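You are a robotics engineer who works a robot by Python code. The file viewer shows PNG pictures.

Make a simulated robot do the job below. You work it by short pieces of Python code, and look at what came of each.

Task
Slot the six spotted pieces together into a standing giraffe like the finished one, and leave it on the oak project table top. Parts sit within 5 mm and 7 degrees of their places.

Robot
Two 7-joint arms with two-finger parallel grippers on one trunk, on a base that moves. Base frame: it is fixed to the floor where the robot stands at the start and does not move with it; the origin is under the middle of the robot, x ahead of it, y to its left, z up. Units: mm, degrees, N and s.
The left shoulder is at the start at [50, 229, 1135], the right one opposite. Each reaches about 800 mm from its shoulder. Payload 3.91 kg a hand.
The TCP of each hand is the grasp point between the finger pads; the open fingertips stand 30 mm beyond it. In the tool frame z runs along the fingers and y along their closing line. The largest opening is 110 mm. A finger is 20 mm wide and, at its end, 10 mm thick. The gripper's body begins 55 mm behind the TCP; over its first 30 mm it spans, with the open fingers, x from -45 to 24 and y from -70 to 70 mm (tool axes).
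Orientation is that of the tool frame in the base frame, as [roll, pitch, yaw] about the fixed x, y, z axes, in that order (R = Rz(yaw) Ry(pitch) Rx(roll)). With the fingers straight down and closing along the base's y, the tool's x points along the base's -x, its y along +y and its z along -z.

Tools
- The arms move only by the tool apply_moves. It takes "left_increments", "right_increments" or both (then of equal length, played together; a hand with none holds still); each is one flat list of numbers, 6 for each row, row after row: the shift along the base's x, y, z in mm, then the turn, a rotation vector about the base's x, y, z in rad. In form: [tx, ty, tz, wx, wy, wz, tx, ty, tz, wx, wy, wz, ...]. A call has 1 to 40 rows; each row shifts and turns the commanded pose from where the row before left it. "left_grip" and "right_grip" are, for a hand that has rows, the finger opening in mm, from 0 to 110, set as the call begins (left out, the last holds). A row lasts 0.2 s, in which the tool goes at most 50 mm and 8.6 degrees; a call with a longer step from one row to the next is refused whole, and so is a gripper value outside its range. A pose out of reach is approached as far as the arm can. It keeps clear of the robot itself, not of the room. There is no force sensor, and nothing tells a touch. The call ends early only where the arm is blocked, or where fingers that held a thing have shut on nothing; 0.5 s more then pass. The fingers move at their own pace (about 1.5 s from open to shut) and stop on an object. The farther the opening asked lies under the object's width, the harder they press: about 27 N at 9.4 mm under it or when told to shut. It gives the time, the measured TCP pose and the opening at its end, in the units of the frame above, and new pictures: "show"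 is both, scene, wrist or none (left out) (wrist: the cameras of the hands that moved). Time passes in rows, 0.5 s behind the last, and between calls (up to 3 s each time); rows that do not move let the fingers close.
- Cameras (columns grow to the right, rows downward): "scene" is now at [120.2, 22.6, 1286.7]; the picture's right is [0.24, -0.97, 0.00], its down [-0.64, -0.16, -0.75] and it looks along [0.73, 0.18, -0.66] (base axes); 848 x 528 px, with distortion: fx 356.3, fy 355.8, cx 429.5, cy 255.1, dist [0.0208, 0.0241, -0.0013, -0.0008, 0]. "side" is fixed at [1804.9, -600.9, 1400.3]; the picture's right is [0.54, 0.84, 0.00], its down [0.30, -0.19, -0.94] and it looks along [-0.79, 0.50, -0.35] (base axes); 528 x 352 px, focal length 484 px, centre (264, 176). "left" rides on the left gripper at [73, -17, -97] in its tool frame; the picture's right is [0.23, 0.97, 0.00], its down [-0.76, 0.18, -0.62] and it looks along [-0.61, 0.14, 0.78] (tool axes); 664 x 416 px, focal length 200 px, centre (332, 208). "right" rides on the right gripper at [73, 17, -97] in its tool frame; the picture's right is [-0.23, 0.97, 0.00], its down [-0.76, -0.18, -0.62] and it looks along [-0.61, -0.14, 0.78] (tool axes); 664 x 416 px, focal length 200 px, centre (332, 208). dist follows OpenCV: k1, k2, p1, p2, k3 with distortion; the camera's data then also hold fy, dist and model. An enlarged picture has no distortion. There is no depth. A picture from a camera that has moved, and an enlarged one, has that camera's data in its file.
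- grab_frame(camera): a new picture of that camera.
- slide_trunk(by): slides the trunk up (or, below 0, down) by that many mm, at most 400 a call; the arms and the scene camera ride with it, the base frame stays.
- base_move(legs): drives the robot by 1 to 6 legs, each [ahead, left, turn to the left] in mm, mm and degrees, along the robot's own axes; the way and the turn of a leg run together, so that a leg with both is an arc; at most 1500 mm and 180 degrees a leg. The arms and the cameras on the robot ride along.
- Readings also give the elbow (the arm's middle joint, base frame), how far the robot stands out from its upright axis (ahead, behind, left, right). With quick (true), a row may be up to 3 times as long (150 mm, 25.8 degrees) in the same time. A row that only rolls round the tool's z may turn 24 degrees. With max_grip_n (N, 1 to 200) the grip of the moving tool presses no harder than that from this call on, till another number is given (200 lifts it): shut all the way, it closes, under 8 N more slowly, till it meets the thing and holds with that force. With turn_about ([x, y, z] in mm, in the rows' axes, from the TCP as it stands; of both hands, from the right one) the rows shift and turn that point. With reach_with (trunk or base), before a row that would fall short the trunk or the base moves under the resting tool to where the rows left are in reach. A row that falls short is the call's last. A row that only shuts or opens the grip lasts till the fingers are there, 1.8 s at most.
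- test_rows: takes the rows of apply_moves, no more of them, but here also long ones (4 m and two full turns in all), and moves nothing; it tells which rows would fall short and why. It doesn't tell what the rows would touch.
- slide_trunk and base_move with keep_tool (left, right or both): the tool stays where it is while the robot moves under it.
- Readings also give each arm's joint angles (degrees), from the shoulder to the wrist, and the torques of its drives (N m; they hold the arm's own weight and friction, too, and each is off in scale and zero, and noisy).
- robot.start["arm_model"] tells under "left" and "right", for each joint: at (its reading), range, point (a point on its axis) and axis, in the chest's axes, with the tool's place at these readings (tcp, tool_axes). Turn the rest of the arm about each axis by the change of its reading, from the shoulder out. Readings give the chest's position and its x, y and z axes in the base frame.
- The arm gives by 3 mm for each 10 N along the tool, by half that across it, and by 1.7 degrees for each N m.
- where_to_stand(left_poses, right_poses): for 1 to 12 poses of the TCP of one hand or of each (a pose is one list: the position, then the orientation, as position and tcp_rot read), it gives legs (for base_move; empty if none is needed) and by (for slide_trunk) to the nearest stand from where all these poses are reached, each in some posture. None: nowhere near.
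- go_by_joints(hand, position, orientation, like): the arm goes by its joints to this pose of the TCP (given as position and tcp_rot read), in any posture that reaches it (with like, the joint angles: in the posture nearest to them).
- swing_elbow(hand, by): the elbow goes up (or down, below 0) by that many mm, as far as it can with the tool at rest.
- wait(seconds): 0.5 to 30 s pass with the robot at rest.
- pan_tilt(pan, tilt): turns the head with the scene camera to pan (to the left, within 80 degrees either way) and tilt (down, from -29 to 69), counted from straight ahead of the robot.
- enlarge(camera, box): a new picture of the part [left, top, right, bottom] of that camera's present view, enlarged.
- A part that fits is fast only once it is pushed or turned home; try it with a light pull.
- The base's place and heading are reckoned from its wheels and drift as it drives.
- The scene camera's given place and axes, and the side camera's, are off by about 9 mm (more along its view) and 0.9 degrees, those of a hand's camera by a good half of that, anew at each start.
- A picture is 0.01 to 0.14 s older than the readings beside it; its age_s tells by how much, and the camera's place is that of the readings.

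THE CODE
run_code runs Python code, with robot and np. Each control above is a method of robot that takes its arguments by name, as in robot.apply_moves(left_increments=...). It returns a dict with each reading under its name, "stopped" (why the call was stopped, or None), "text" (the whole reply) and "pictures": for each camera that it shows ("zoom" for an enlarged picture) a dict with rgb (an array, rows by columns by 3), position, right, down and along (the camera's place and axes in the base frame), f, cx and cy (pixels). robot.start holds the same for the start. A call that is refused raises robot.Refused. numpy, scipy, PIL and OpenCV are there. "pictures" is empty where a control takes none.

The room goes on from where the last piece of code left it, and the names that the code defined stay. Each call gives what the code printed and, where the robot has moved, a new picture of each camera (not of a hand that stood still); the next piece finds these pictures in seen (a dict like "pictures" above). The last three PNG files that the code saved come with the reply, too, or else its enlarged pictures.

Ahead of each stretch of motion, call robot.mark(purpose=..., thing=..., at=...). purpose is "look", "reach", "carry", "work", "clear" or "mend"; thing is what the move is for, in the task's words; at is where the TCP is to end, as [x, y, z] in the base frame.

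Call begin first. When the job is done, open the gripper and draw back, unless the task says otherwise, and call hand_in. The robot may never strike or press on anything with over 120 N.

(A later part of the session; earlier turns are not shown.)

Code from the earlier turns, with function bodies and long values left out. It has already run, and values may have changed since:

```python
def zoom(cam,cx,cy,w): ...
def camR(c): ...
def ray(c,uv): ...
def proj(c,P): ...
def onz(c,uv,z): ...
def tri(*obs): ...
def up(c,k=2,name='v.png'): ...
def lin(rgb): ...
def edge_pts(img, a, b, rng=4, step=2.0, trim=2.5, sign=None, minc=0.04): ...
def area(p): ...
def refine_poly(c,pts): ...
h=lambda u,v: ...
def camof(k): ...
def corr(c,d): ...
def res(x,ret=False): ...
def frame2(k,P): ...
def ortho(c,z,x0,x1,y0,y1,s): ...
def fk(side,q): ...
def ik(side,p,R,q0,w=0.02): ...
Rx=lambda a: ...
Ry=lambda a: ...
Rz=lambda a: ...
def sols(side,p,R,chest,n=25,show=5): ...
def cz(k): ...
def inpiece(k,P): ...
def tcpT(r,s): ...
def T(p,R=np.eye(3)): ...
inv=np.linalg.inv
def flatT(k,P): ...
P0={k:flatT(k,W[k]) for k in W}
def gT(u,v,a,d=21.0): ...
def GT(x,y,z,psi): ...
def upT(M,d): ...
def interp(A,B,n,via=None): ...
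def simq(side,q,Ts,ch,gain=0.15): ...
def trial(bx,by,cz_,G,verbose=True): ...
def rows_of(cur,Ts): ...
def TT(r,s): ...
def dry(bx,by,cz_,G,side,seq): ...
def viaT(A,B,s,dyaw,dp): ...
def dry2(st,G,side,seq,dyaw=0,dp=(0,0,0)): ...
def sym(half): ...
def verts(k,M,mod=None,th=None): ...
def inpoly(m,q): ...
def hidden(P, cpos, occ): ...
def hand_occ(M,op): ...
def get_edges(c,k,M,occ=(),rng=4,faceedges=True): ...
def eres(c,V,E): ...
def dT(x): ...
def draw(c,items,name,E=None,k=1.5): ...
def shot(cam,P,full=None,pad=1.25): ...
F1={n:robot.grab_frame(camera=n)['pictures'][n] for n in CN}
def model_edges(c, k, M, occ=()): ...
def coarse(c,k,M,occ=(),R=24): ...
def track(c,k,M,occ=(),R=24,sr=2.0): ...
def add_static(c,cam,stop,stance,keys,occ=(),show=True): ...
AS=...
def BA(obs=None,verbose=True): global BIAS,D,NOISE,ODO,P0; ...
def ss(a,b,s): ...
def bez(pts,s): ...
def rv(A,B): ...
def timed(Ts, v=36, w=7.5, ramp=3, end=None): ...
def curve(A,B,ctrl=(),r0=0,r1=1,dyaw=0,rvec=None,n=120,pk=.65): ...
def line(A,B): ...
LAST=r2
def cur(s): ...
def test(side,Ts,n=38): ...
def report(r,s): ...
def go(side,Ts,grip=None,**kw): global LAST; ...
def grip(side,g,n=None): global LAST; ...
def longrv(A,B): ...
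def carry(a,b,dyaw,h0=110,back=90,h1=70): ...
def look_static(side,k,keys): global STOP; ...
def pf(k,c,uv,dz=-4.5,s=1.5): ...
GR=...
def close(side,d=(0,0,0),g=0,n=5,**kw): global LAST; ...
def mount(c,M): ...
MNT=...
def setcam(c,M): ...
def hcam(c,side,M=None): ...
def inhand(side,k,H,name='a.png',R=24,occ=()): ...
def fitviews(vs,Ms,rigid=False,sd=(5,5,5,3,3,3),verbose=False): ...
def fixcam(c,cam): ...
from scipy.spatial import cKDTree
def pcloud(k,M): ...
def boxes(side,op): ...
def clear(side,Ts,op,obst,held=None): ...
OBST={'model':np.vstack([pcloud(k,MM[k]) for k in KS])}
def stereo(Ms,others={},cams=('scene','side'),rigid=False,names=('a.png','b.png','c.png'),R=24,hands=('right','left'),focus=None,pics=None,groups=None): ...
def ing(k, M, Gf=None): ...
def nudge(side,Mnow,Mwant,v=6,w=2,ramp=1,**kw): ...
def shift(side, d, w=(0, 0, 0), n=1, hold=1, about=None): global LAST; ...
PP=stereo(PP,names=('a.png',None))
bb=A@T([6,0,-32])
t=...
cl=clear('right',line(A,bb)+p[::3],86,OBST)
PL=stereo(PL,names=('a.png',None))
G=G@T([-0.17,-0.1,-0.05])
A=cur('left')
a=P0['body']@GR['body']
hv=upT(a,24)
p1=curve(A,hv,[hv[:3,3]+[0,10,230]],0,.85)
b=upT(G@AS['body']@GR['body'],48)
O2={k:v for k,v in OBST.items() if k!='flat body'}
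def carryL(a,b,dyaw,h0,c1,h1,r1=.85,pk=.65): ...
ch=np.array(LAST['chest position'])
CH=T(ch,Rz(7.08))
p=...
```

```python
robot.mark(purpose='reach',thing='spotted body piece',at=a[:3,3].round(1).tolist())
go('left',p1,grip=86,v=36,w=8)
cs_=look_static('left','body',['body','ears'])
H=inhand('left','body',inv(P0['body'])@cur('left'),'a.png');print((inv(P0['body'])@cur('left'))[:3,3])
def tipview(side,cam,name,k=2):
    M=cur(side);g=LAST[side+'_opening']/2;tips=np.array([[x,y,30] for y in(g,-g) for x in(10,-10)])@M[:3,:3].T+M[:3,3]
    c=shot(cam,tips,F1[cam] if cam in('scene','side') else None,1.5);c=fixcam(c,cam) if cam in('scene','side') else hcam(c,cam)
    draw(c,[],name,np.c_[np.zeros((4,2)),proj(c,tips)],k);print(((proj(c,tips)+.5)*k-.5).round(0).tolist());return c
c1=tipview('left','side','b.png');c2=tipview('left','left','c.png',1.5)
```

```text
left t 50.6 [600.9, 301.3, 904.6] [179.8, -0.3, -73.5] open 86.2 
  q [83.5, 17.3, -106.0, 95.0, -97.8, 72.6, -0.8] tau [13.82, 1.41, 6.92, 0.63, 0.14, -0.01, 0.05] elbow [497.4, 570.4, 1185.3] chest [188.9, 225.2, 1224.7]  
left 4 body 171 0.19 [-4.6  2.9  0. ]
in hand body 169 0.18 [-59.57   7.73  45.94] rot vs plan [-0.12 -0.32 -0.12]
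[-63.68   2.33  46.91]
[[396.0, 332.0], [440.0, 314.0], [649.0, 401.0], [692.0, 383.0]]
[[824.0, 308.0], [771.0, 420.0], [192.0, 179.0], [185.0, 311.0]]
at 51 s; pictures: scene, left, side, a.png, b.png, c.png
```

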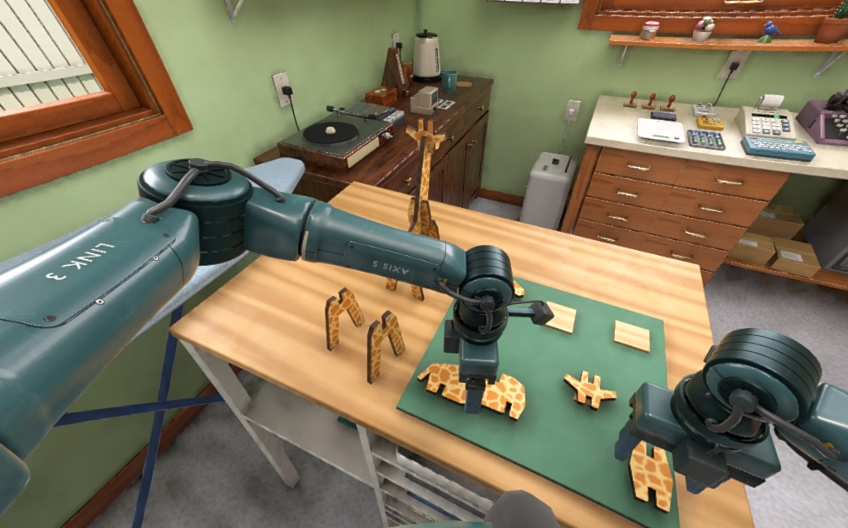

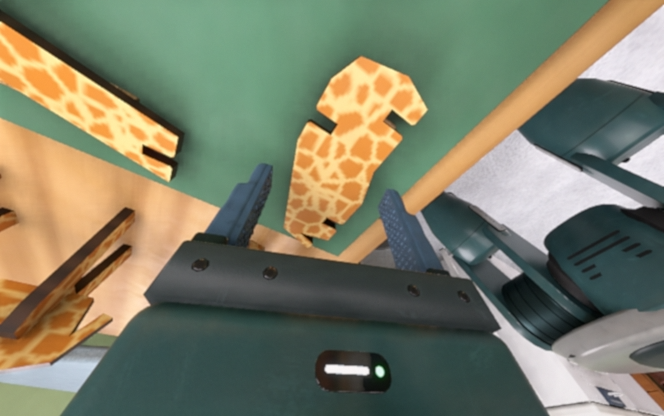

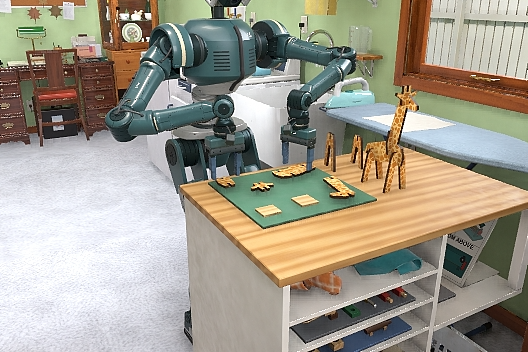

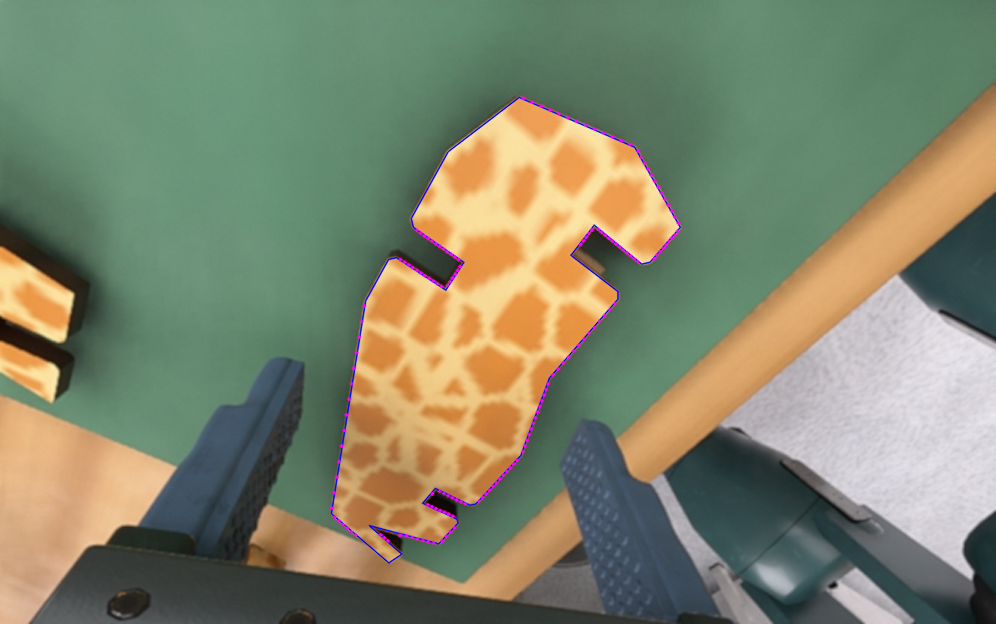

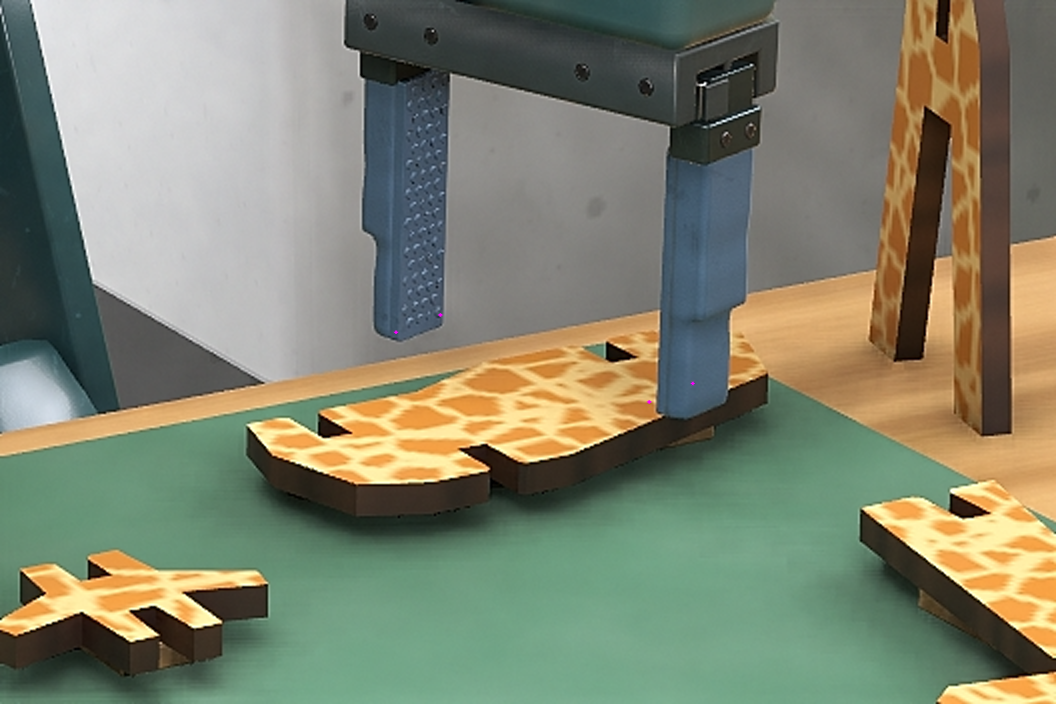

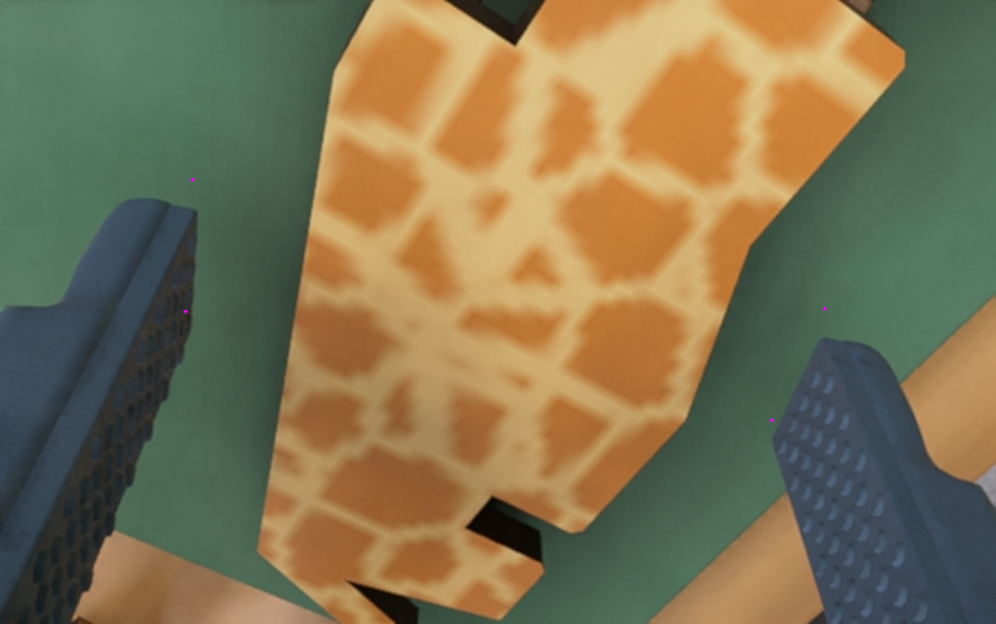

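```python
def px(uv,k): return (np.array(uv,float)+.5)/k-.5
Mt=P0['body']@H
c2b=setcam(c2,Mt@inv(cur('left'))@T(c2['position'],camR(c2)))
g=86.2/2;loc=np.array([[10,g,30],[-10,g,30],[10,-g,30]]);pts=[]
for u1,u2 in[((823,338),(399,340)),((773,440),(443,324)),((196,210),(657,413))]:
    P,e=tri((c2b,px(u1,1.5)),(c1,px(u2,2)));pts.append(P);print(P,e)
pts=np.array(pts);tc=(pts-loc@Mt[:3,:3].T);print('tcp from tips',tc,'\nby camera',Mt[:3,3],'by reading',cur('left')[:3,3])
dl=Mt[:3,:3].T@(tc.mean(0)-Mt[:3,3]);print('tool-frame offset',dl)
```

```text
[563.86 279.29 872.83] [0.11 0.11]
[558.51 297.9  872.51] [0.29 0.29]
[648.3  304.04 872.13] [0.06 0.06]
tcp from tips [[602.43 301.27 902.62]
 [602.75 300.71 902.38]
 [604.21 301.56 902.26]] 
by camera [606.03 296.86 903.63] by reading [600.9 301.3 904.6]
tool-frame offset [-4.97  1.55  1.2 ]
at 51 s; pictures: none, as the robot has not moved
```

```python
MNT['left']=T(-dl)@MNT['left'];H=H@T(dl);print(H[:3,3])
A=cur('left');a=A@inv(H)@GR['body']
go('left',curve(A,a,[a[:3,3]+[0,0,12]]),v=14,ramp=1)
H=inhand('left','body',GR['body'],'a.png')
if np.linalg.norm(H[:2,3]-GR['body'][:2,3])<2.5 and 20.5<H[2,3]<24.5:
    close('left')
    HB=inhand('left','body',GR['body'],'a.png')
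```

```text
[-63.7    4.56  44.72]
left t 51.5 [603.2, 300.0, 883.1] [-179.7, 0.2, -73.4] open 86.2 
  q [81.4, 16.2, -107.5, 93.0, -100.1, 71.0, -0.7] tau [14.38, 0.86, 5.89, 1.63, 0.09, -0.01, 0.08] elbow [496.9, 558.4, 1173.6] chest [188.9, 225.1, 1224.6]  
in hand body 148 0.31 [-64.78   5.69  22.54] rot vs plan [ 0.3   0.49 -0.07]
at 52 s; pictures: scene, left, side, a.png
```

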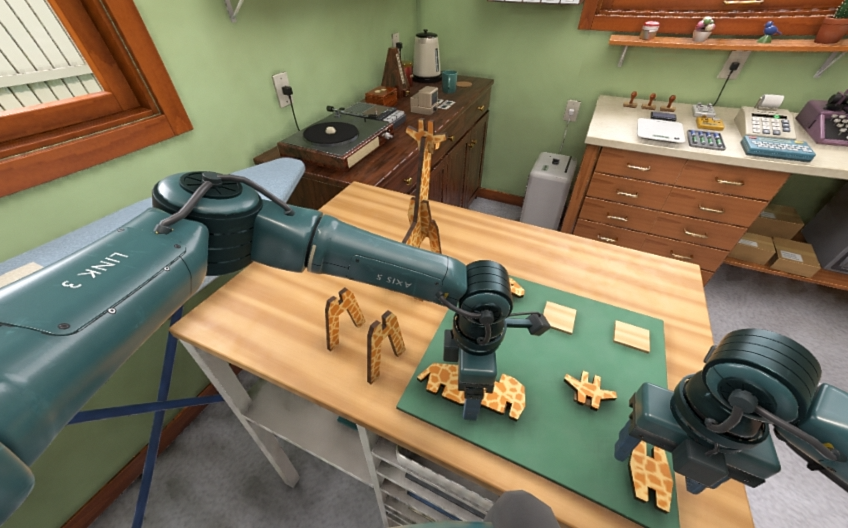

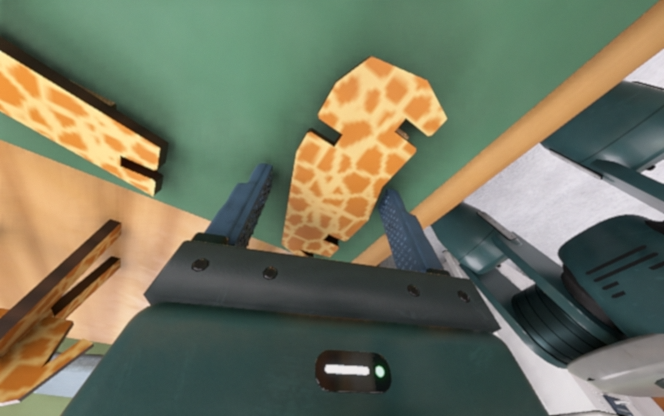

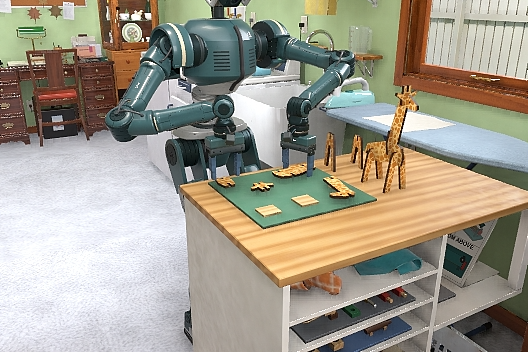

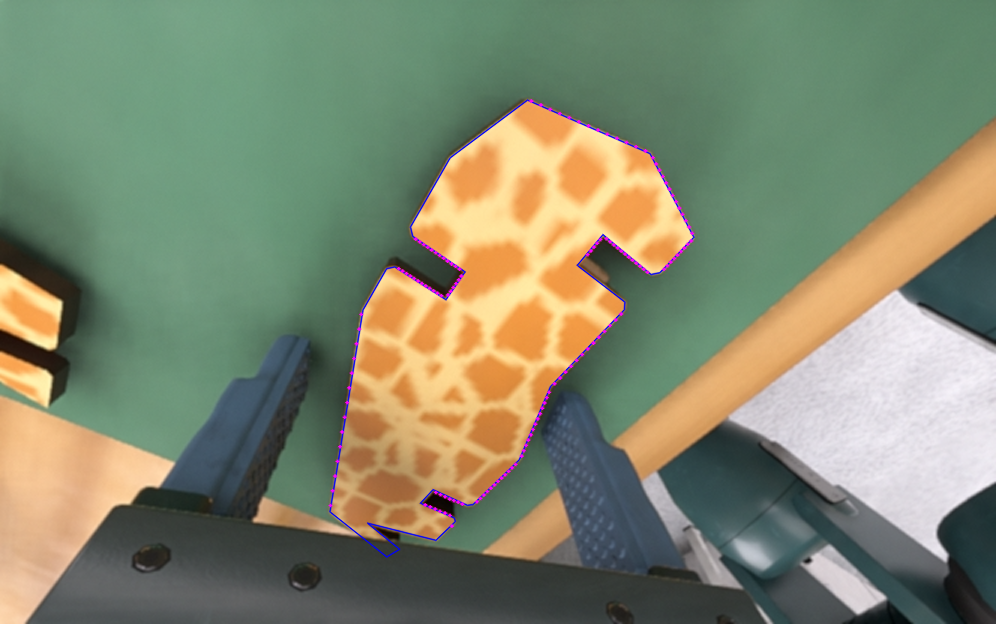

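```python
A=cur('left');close('left',0.8*((A@inv(H)@GR['body'])[:3,3]-A[:3,3]))
HB=inhand('left','body',GR['body'],'a.png')
del OBST['flat body']
A=cur('left');b=upT(G@AS['body']@HB,54)
for dy in (-8,-16,0,-25):
    p=carryL(A,b,dy,130,np.array([0,-30,140]),60);t=test('left',p+line(b,upT(b,-58)))
    if 'every' in t: break
print(dy,t,clear('left',p[::3],64,OBST,cKDTree(pcloud('body',inv(HB)))))
kd=cKDTree(pcloud('body',inv(HB)));print([clear('left',[M],64,{'F':OBST['legF']},kd)['F'][:2] for M in p[::8]])
```

```text
left t 52.8 [601.0, 298.1, 879.6] [-179.8, 0.3, -73.4] open 62.3 
  q [81.3, 16.0, -107.5, 93.1, -100.2, 71.1, -0.4] tau [14.28, 0.52, 6.18, 0.75, 0.11, -0.05, -0.01] elbow [498.8, 559.4, 1174.7] chest [188.9, 225.1, 1224.6]  
in hand body 132 0.33 [-62.61   3.25  22.21] rot vs plan [0.11 0.43 0.24]
-8 every row is in reach {'model': (102.3, 'f+', 40), 'flat neck': (68.1, 'F-', 0), 'flat ears': (67.5, 'held', 0), 'flat con': (139.9, 'held', 0), 'legR': (18.1, 'held', 40), 'legF': (14.2, 'held', 40), 'hand over table': np.float64(41.1), 'piece over table': [14, 61, 96, 122, 140, 154, 162, 165, 161, 147, 126]}
[(62.4, 'held'), (59.9, 'held'), (52.9, 'held'), (42.5, 'held'), (28.6, 'held'), (15.3, 'held'), (22.0, 'held'), (26.3, 'held'), (34.0, 'held'), (39.4, 'f+'), (34.6, 'f+'), (33.9, 'F+'), (33.0, 'F+'), (30.0, 'F+'), (28.9, 'held'), (14.2, 'held')]
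at 53 s; pictures: scene, left, side, a.png
```

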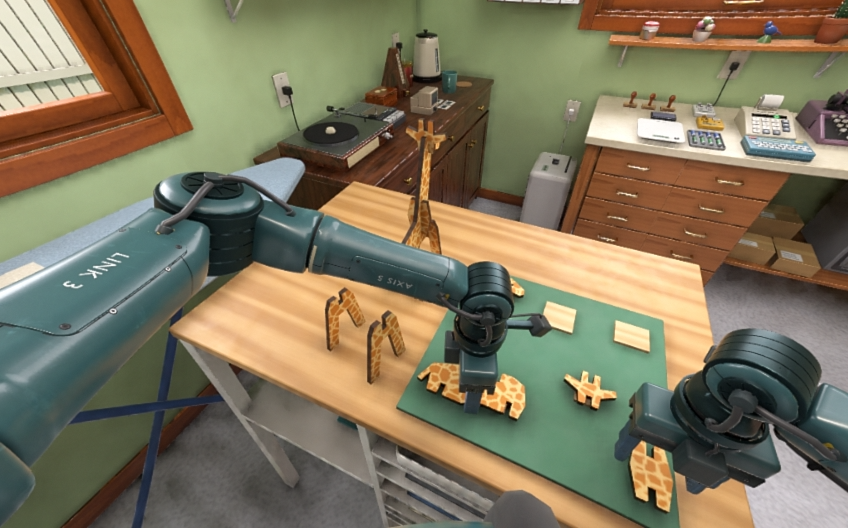

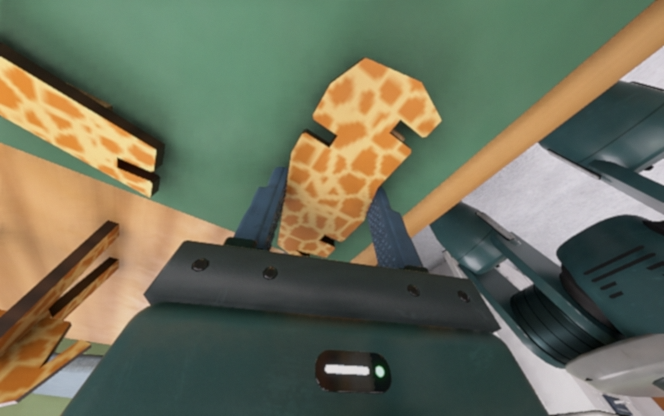

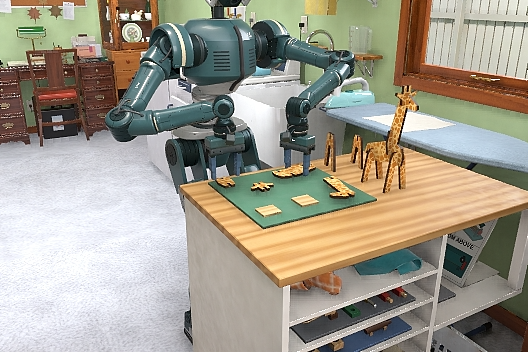

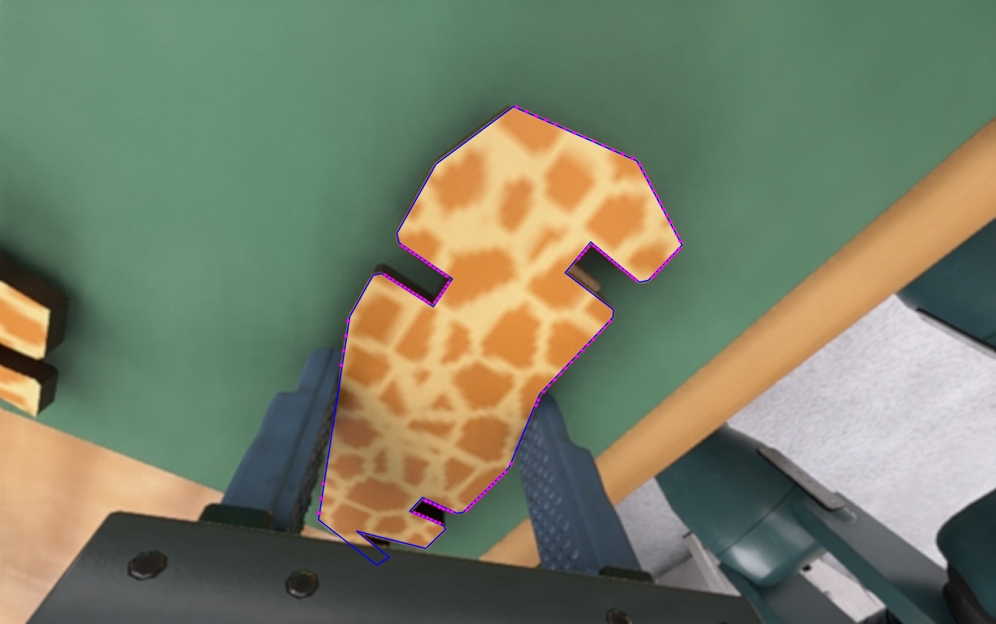

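```python
for dy in (-8,-16,0,-25):
    p=carryL(A,b,dy,190,np.array([0,-80,170]),70,r1=.88);t=test('left',p+line(b,upT(b,-58)))
    if 'every' in t: break
cl=[clear('left',[M],64,{'F':np.vstack([OBST['legF'],OBST['legR']])},kd)['F'][0] for M in p[::8]];print(dy,t,cl,clear('left',p[::3],64,OBST,kd))
def rel(k,P,ref):
    # error of piece k against the mean frame of the reference pieces
    Gs=[P[j]@inv(AS[j]) for j in ref];return Gs
def bodyerr(P):
    f=(inv(G)@P['body']@[0,-20,0,1])[:3]-(inv(G)@P['legF']@[0,124,0,1])[:3];r=(inv(G)@P['body']@[-102,-32,0,1])[:3]-(inv(G)@P['legR']@[0,108,0,1])[:3]
    print('mouth to mouth: front',f,'rear',r,'body rot',ing('body',P['body'])[1]);
    for k in('legF','legR'): print('  ',k,*ing(k,P[k]))
    return f,r
if 'every' in t and min(cl[:-1])>24:
    robot.mark(purpose='carry',thing='spotted body piece',at=(G@AS['body']@HB)[:3,3].round(1).tolist())
    go('left',p,v=28,w=6,end=4)
    PP=stereo({**PL,'body':upT(G@AS['body'],52)},R=30);bodyerr(PP)
```

```text
-8 every row is in reach [62.4, 60.6, 56.7, 50.0, 47.6, 50.7, 56.5, 58.6, 60.3, 61.6, 55.0, 47.2, 40.1, 33.3, 30.0, 14.2] {'model': (102.3, 'f+', 40), 'flat neck': (68.1, 'F-', 0), 'flat ears': (67.5, 'held', 0), 'flat con': (139.9, 'held', 0), 'legR': (18.1, 'held', 40), 'legF': (14.2, 'held', 40), 'hand over table': np.float64(41.1), 'piece over table': [14, 80, 126, 156, 174, 182, 184, 180, 170, 152, 126]}
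left t 58.4 [597.2, 511.2, 1000.6] [-89.8, -20.6, -108.0] open 62.4 
  q [-19.2, 42.3, -6.1, 123.5, -159.3, 3.2, -53.5] tau [3.64, 4.24, 4.19, 7.52, 0.14, -1.05, 0.02] elbow [127.9, 659.6, 995.6] chest [189.1, 224.6, 1223.6]  
rms [('scene', 'legR', 0.13), ('scene', 'legF', 0.13), ('scene', 'body', 0.26), ('side', 'legR', 0.12), ('side', 'legF', 0.13), ('side', 'body', 0.24)] sd [0.04 0.03 0.08 0.07 0.05 0.08 0.04 0.03 0.08 0.04 0.04 0.06 0.03 0.03 0.04 0.04 0.05 0.03]
mouth to mouth: front [-1.83 14.33 -1.3 ] rear [-2.12 17.68 -2.39] body rot [ 0.17 -0.57  0.37]
   legF [-0.2  -0.26 -0.05] [-0.03  0.   -0.01]
   legR [ 0.11 -0.28  0.05] [-0.07 -0.11 -0.04]
at 58 s; pictures: scene, left, side, a.png, b.png
```

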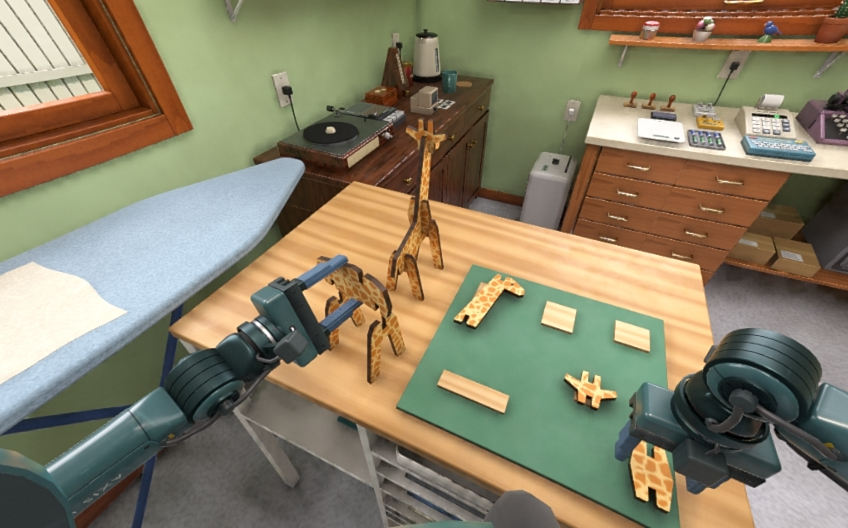

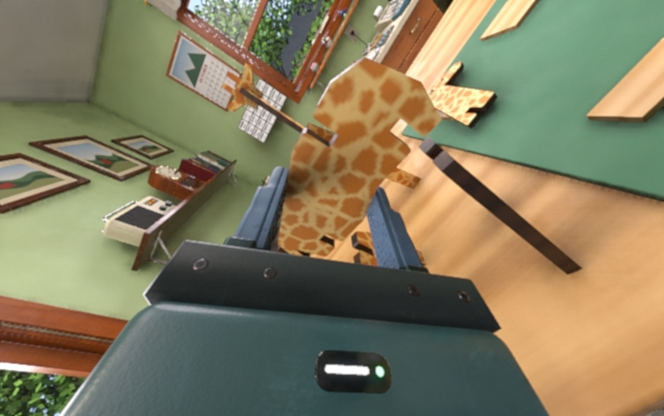

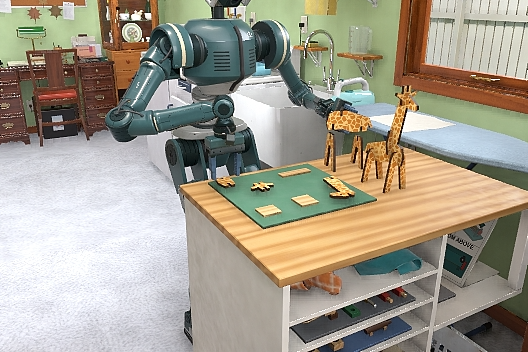

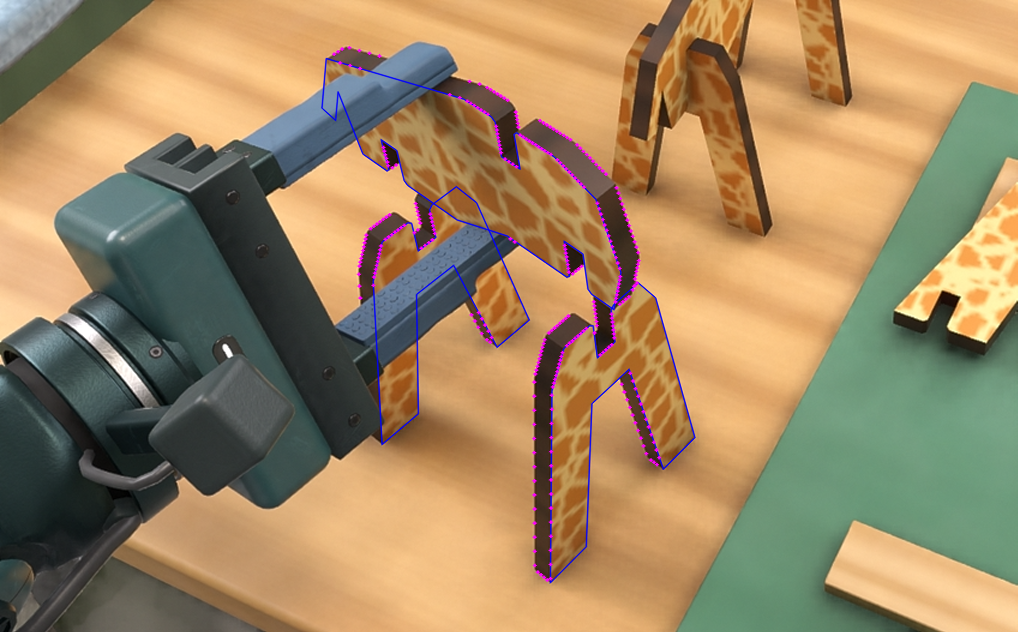

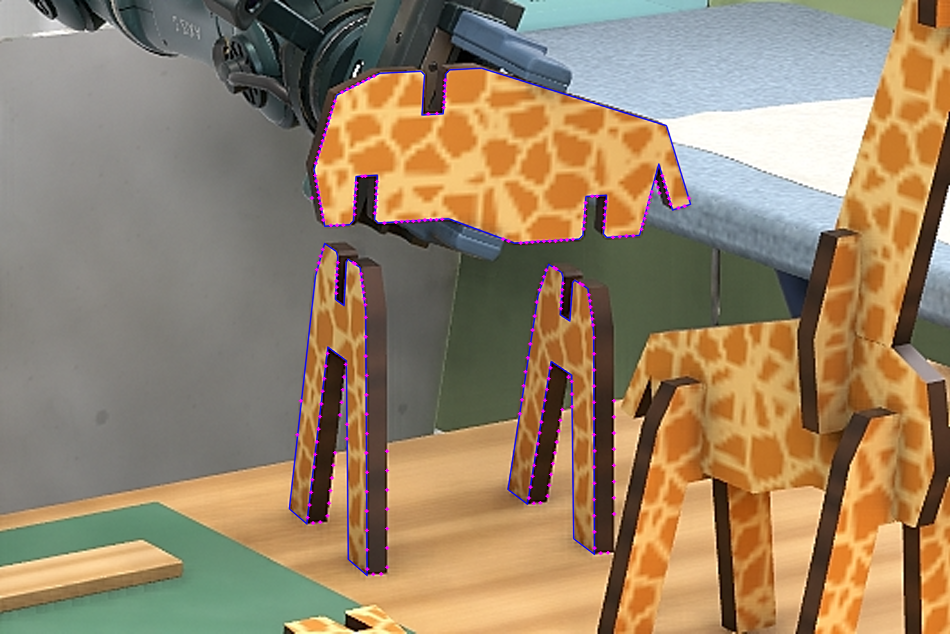

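```python
want=upT(G@AS['body'],46.5);nudge('left',PP['body'],want,v=3.5)
PP=stereo({**PL,'body':want},names=('a.png',None));bodyerr(PP)
```

```text
left t 59.6 [594.0, 511.1, 994.2] [-90.3, -20.1, -107.3] open 62.4 
  q [-20.3, 39.6, -5.0, 123.5, -139.1, 4.1, -76.3] tau [4.07, 4.21, 3.92, 7.86, 0.11, -1.05, 0.07] elbow [124.1, 643.3, 989.4] chest [189.0, 224.6, 1223.8]  
rms [('scene', 'legR', 0.14), ('scene', 'legF', 0.14), ('scene', 'body', 0.15), ('side', 'legR', 0.27), ('side', 'legF', 0.19), ('side', 'body', 0.37)] sd [0.04 0.04 0.09 0.07 0.06 0.08 0.05 0.03 0.09 0.04 0.05 0.06 0.03 0.03 0.04 0.04 0.05 0.03]
mouth to mouth: front [0.21 7.02 0.9 ] rear [-0.2  11.15  0.82] body rot [-0.31 -0.08 -0.06]
   legF [-0.16 -0.29 -0.04] [-0.02  0.01 -0.02]
   legR [ 0.13 -0.32  0.03] [-0.07 -0.07 -0.08]
at 60 s; pictures: scene, left, side, a.png
```

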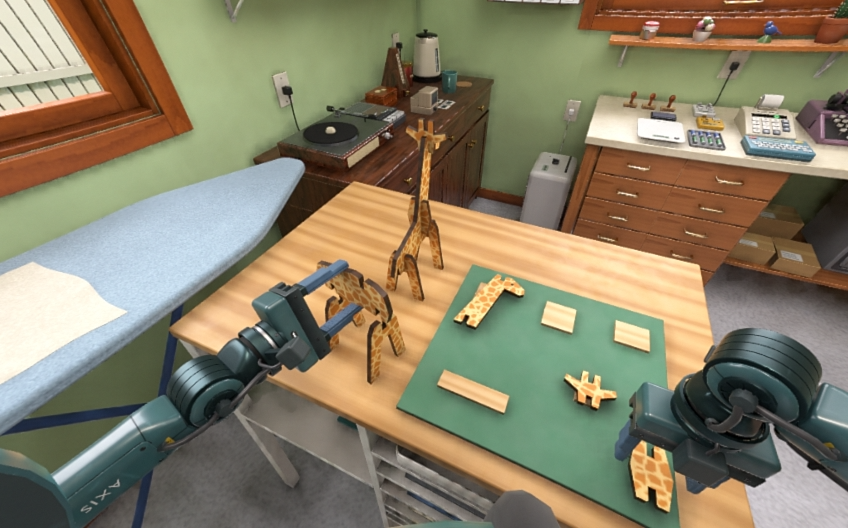

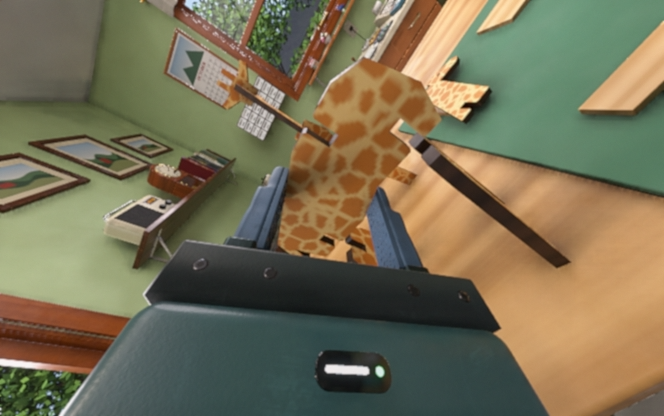

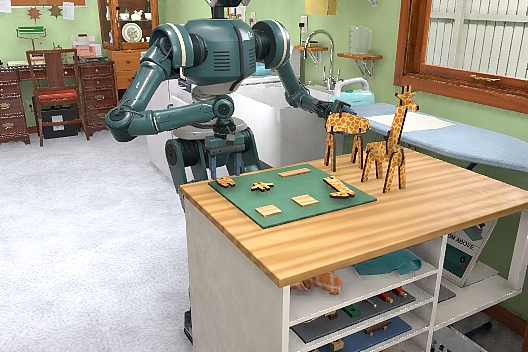

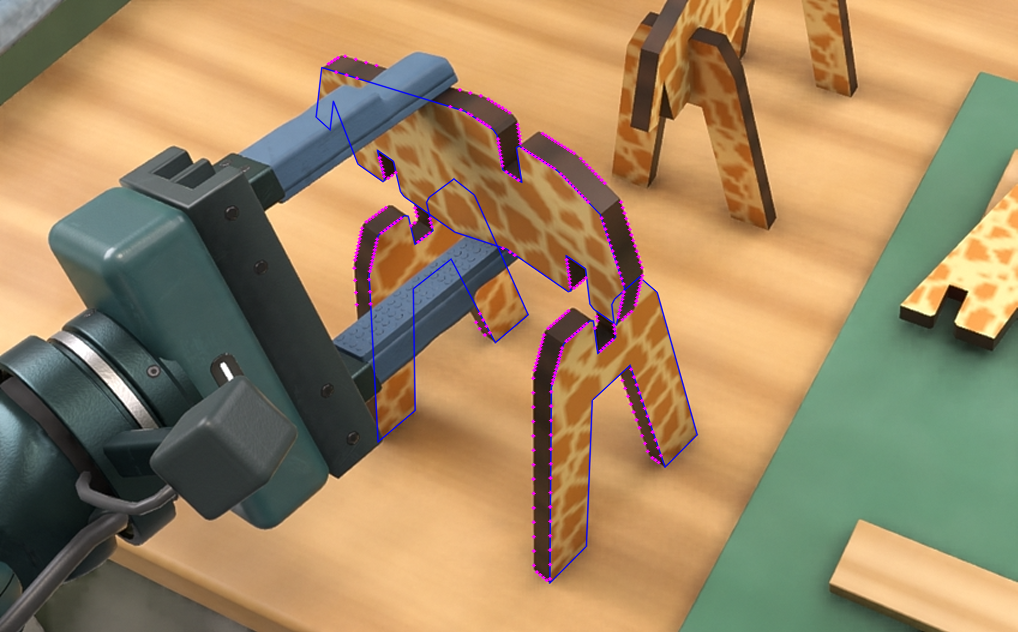

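```python
shift('left',(0,-6.2,-0.65),(0.1,0,0),n=3,hold=1,about=PP['body'][:3,3]-[0,0,25])
PP=stereo({**PL,'body':upT(G@AS['body'],40.6)},names=('a.png','b.png'),R=8);bodyerr(PP)
```

```text
left t 60.7 [594.6, 509.4, 987.0] [-90.3, -20.1, -107.3] open 62.4 
  q [-20.3, 39.7, -6.0, 122.3, -139.4, 2.7, -76.4] tau [2.84, 5.14, 3.99, 7.81, 0.17, -1.2, 0.04] elbow [122.2, 644.4, 991.8] chest [189.1, 224.6, 1223.8]  
rms [('scene', 'legR', 0.15), ('scene', 'legF', 0.14), ('scene', 'body', 0.14), ('side', 'legR', 0.3), ('side', 'legF', 0.4), ('side', 'body', 0.24)] sd [0.05 0.04 0.09 0.08 0.07 0.09 0.05 0.03 0.09 0.04 0.05 0.07 0.03 0.02 0.04 0.04 0.05 0.03]
mouth to mouth: front [ 0.77 -0.49  0.41] rear [0.35 3.6  0.33] body rot [-0.29 -0.08 -0.05]
   legF [-0.17 -0.28  0.03] [-0.02  0.02 -0.01]
   legR [ 0.11 -0.28  0.13] [-0.07 -0.01 -0.08]
at 61 s; pictures: scene, left, side, a.png, b.png
```

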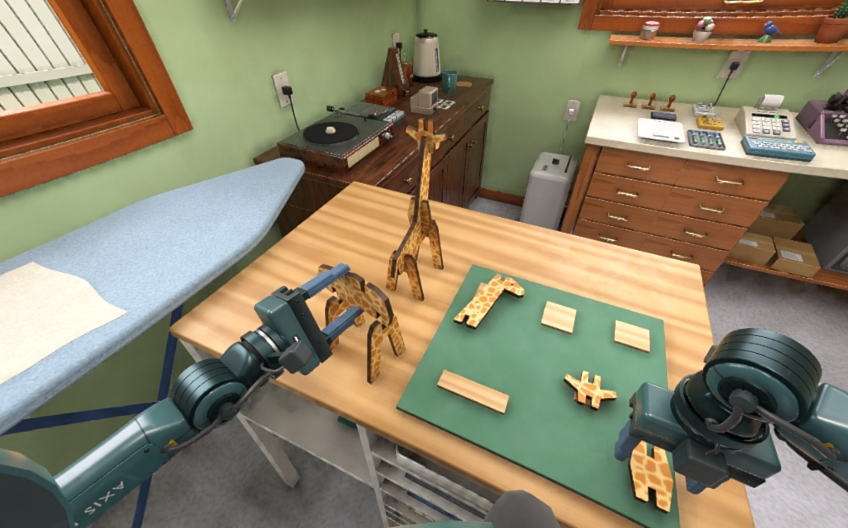

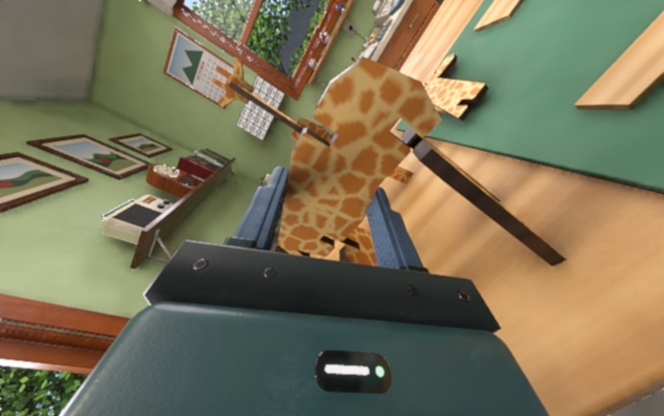

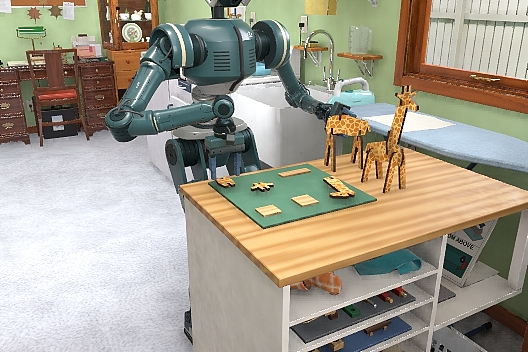

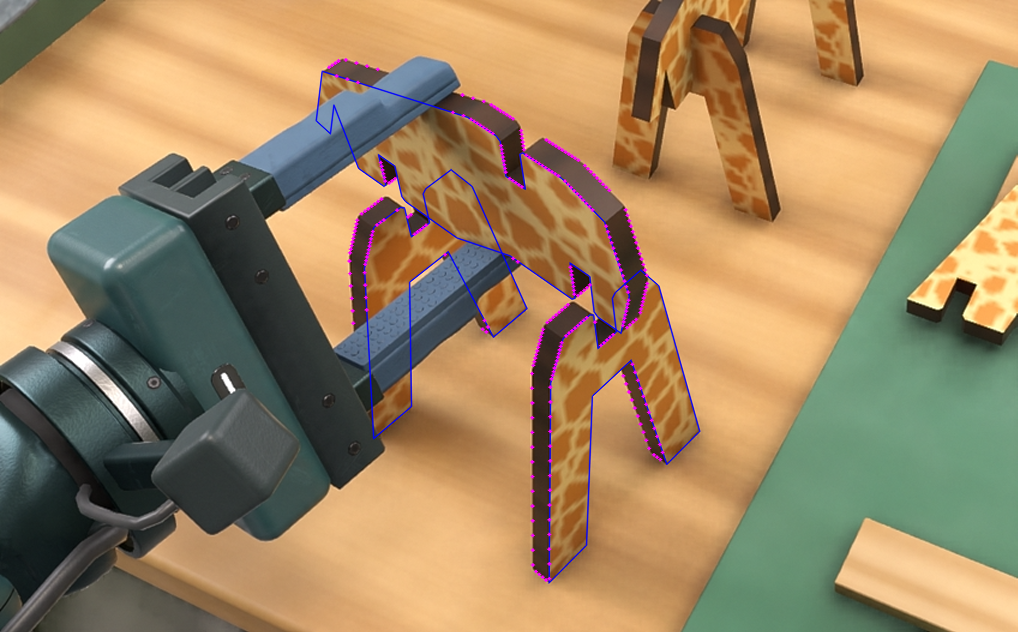

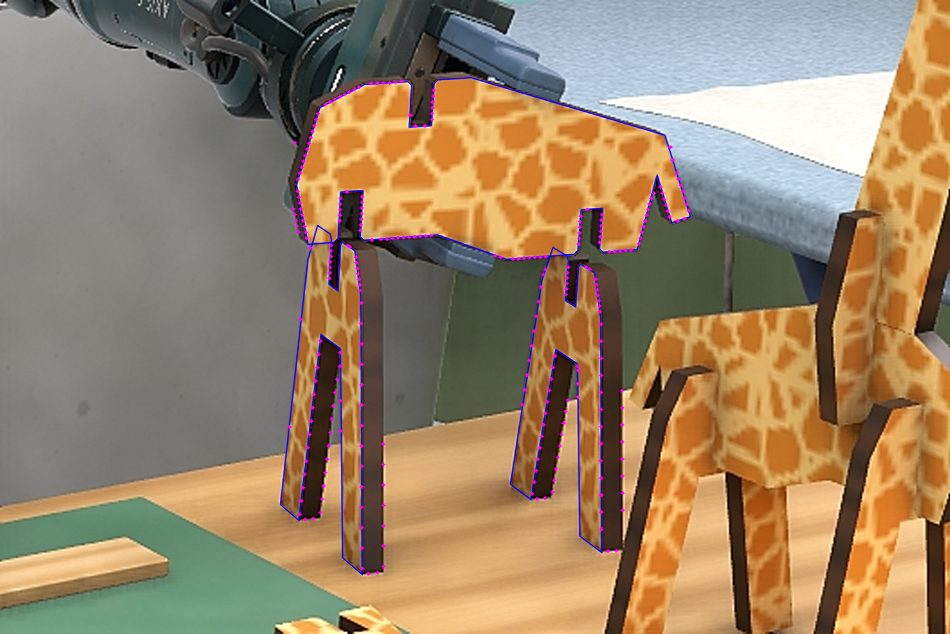

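```python
def steps(side,ds,hold=1,**kw):
    global LAST
    R=[]
    for d in ds: R+=[float(v) for v in G[:3,:3]@np.array(d,float)]+[0.]*3
    LAST=robot.apply_moves(**{side+'_increments':R+[0.]*6*hold},**kw);report(LAST,side)
robot.mark(purpose='work',thing='spotted body piece into both leg pieces',at=(G@AS['body']@HB)[:3,3].round(1).tolist())
steps('left',[(-0.5,-1.5,-0.3),(0,-2.5,0),(0,-3,0),(0,-4,0),(0,-4,0)])
PP=stereo({**PL,'body':upT(G@AS['body'],24.5)},names=('a.png','b.png'),R=8);bodyerr(PP)
```

```text
left t 62.0 [596.0, 510.5, 972.4] [-90.2, -20.2, -107.3] open 62.4 
  q [-19.7, 40.3, -8.2, 119.8, -139.3, -0.3, -76.8] tau [4.1, 4.93, 4.15, 7.45, 0.13, -1.13, 0.06] elbow [124.5, 648.1, 991.7] chest [189.1, 224.6, 1223.8]  
rms [('scene', 'legR', 0.14), ('scene', 'legF', 0.14), ('scene', 'body', 0.22), ('side', 'legR', 0.34), ('side', 'legF', 0.34), ('side', 'body', 0.31)] sd [0.05 0.04 0.09 0.08 0.09 0.08 0.05 0.03 0.09 0.04 0.05 0.06 0.03 0.03 0.03 0.04 0.05 0.03]
mouth to mouth: front [ -0.22 -13.19  -0.  ] rear [-0.21 -9.28 -0.3 ] body rot [-0.32 -0.1   0.01]
   legF [-0.18 -0.32 -0.17] [-0.05  0.03 -0.01]
   legR [ 0.1  -0.24  0.01] [-0.05 -0.    0.15]
at 62 s; pictures: scene, left, side, a.png, b.png
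```

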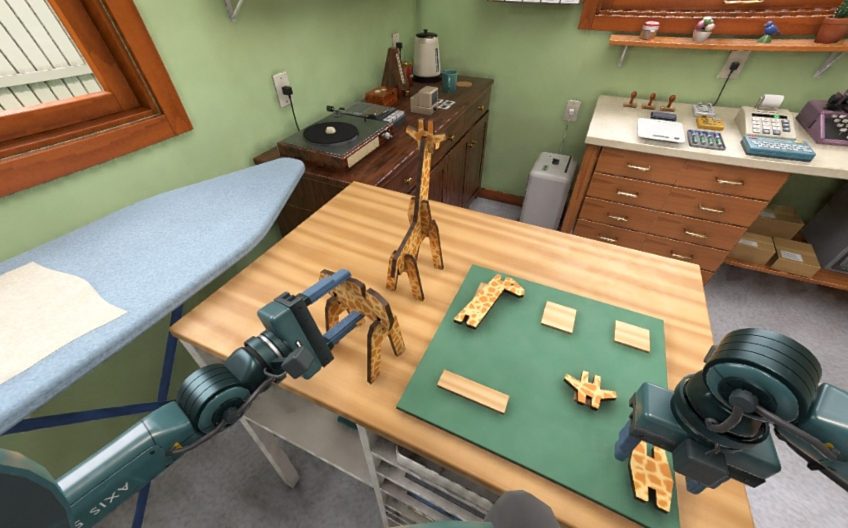

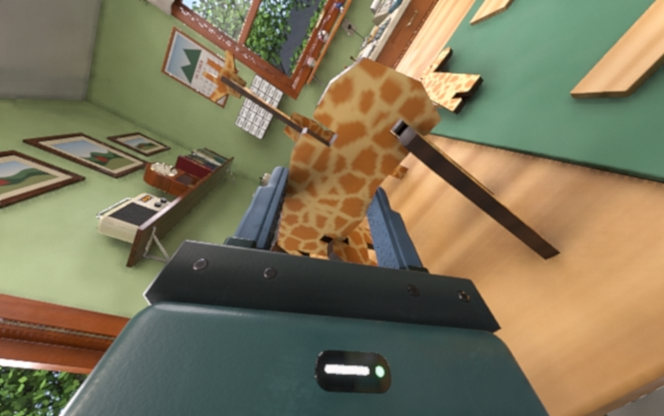

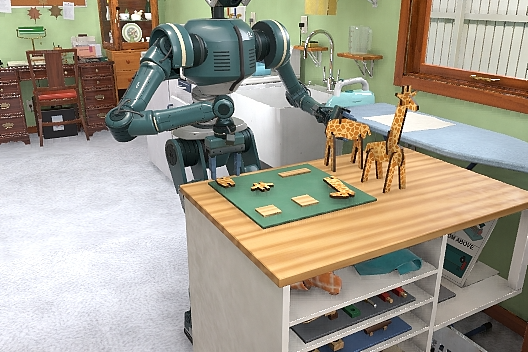

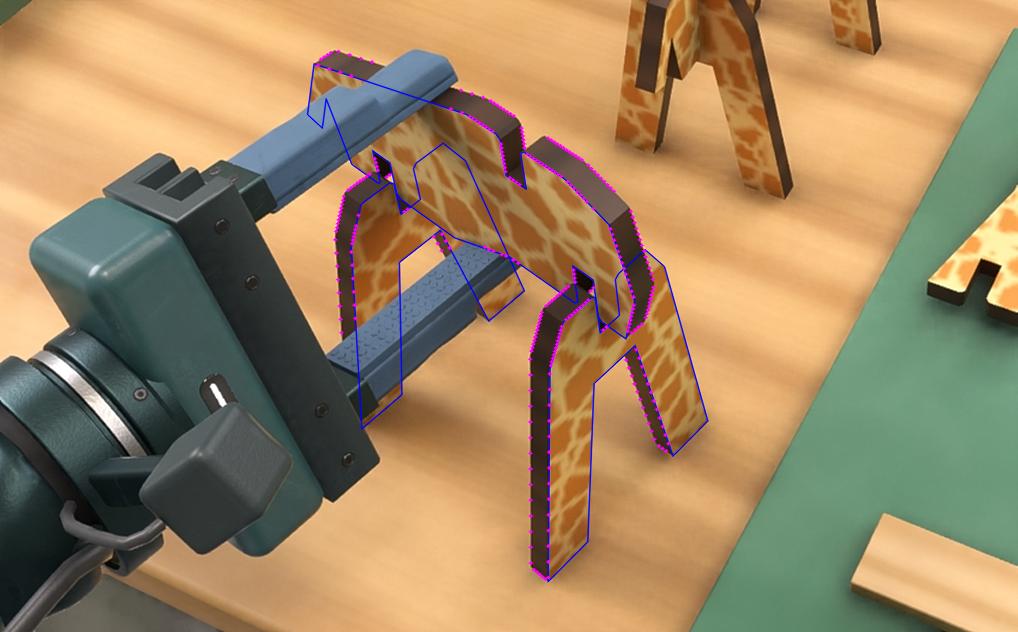

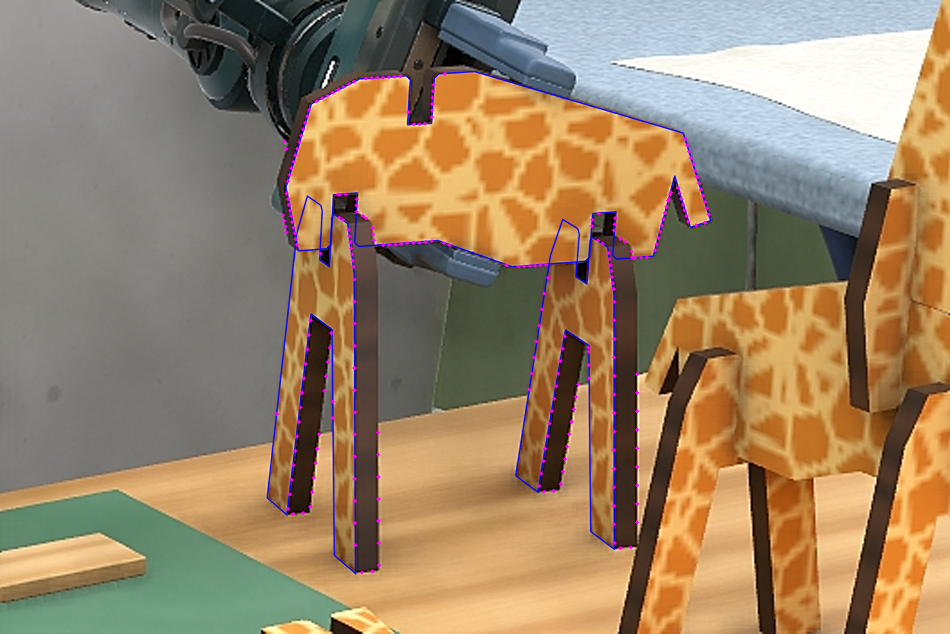

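```python
shift('left',(0.2,-27.2,0.1),(0.25,0,0),n=8,hold=1,about=PP['body'][:3,3]-[0,0,15])
PP=stereo({**PL,'body':upT(G@AS['body'],1)},names=('a.png','b.png'),R=16);bodyerr(PP)
```

```text
left t 63.9 [596.3, 510.9, 964.3] [-87.3, -18.4, -108.3] open 62.4 
  q [-18.7, 41.2, -11.6, 116.1, -140.3, -7.2, -77.8] tau [-7.17, 4.15, -3.73, -6.88, 0.61, 4.22, 0.45] elbow [130.6, 651.5, 994.8] chest [187.3, 223.8, 1225.1]  
rms [('scene', 'legR', 0.22), ('scene', 'legF', 0.25), ('scene', 'body', 0.37), ('side', 'legR', 0.28), ('side', 'legF', 0.24), ('side', 'body', 0.32)] sd [0.06 0.04 0.1  0.07 0.08 0.08 0.04 0.02 0.07 0.03 0.04 0.06 0.04 0.03 0.03 0.05 0.06 0.03]
mouth to mouth: front [ -0.02 -25.35  -0.48] rear [ -2.43 -18.38   0.4 ] body rot [ 1.65  0.66 -1.67]
   legF [-0.42 -0.02 -0.57] [-0.11 -0.55  0.14]
   legR [ 0.3  -0.01 -0.62] [-0.11  0.07 -0.58]
at 64 s; pictures: scene, left, side, a.png, b.png
```

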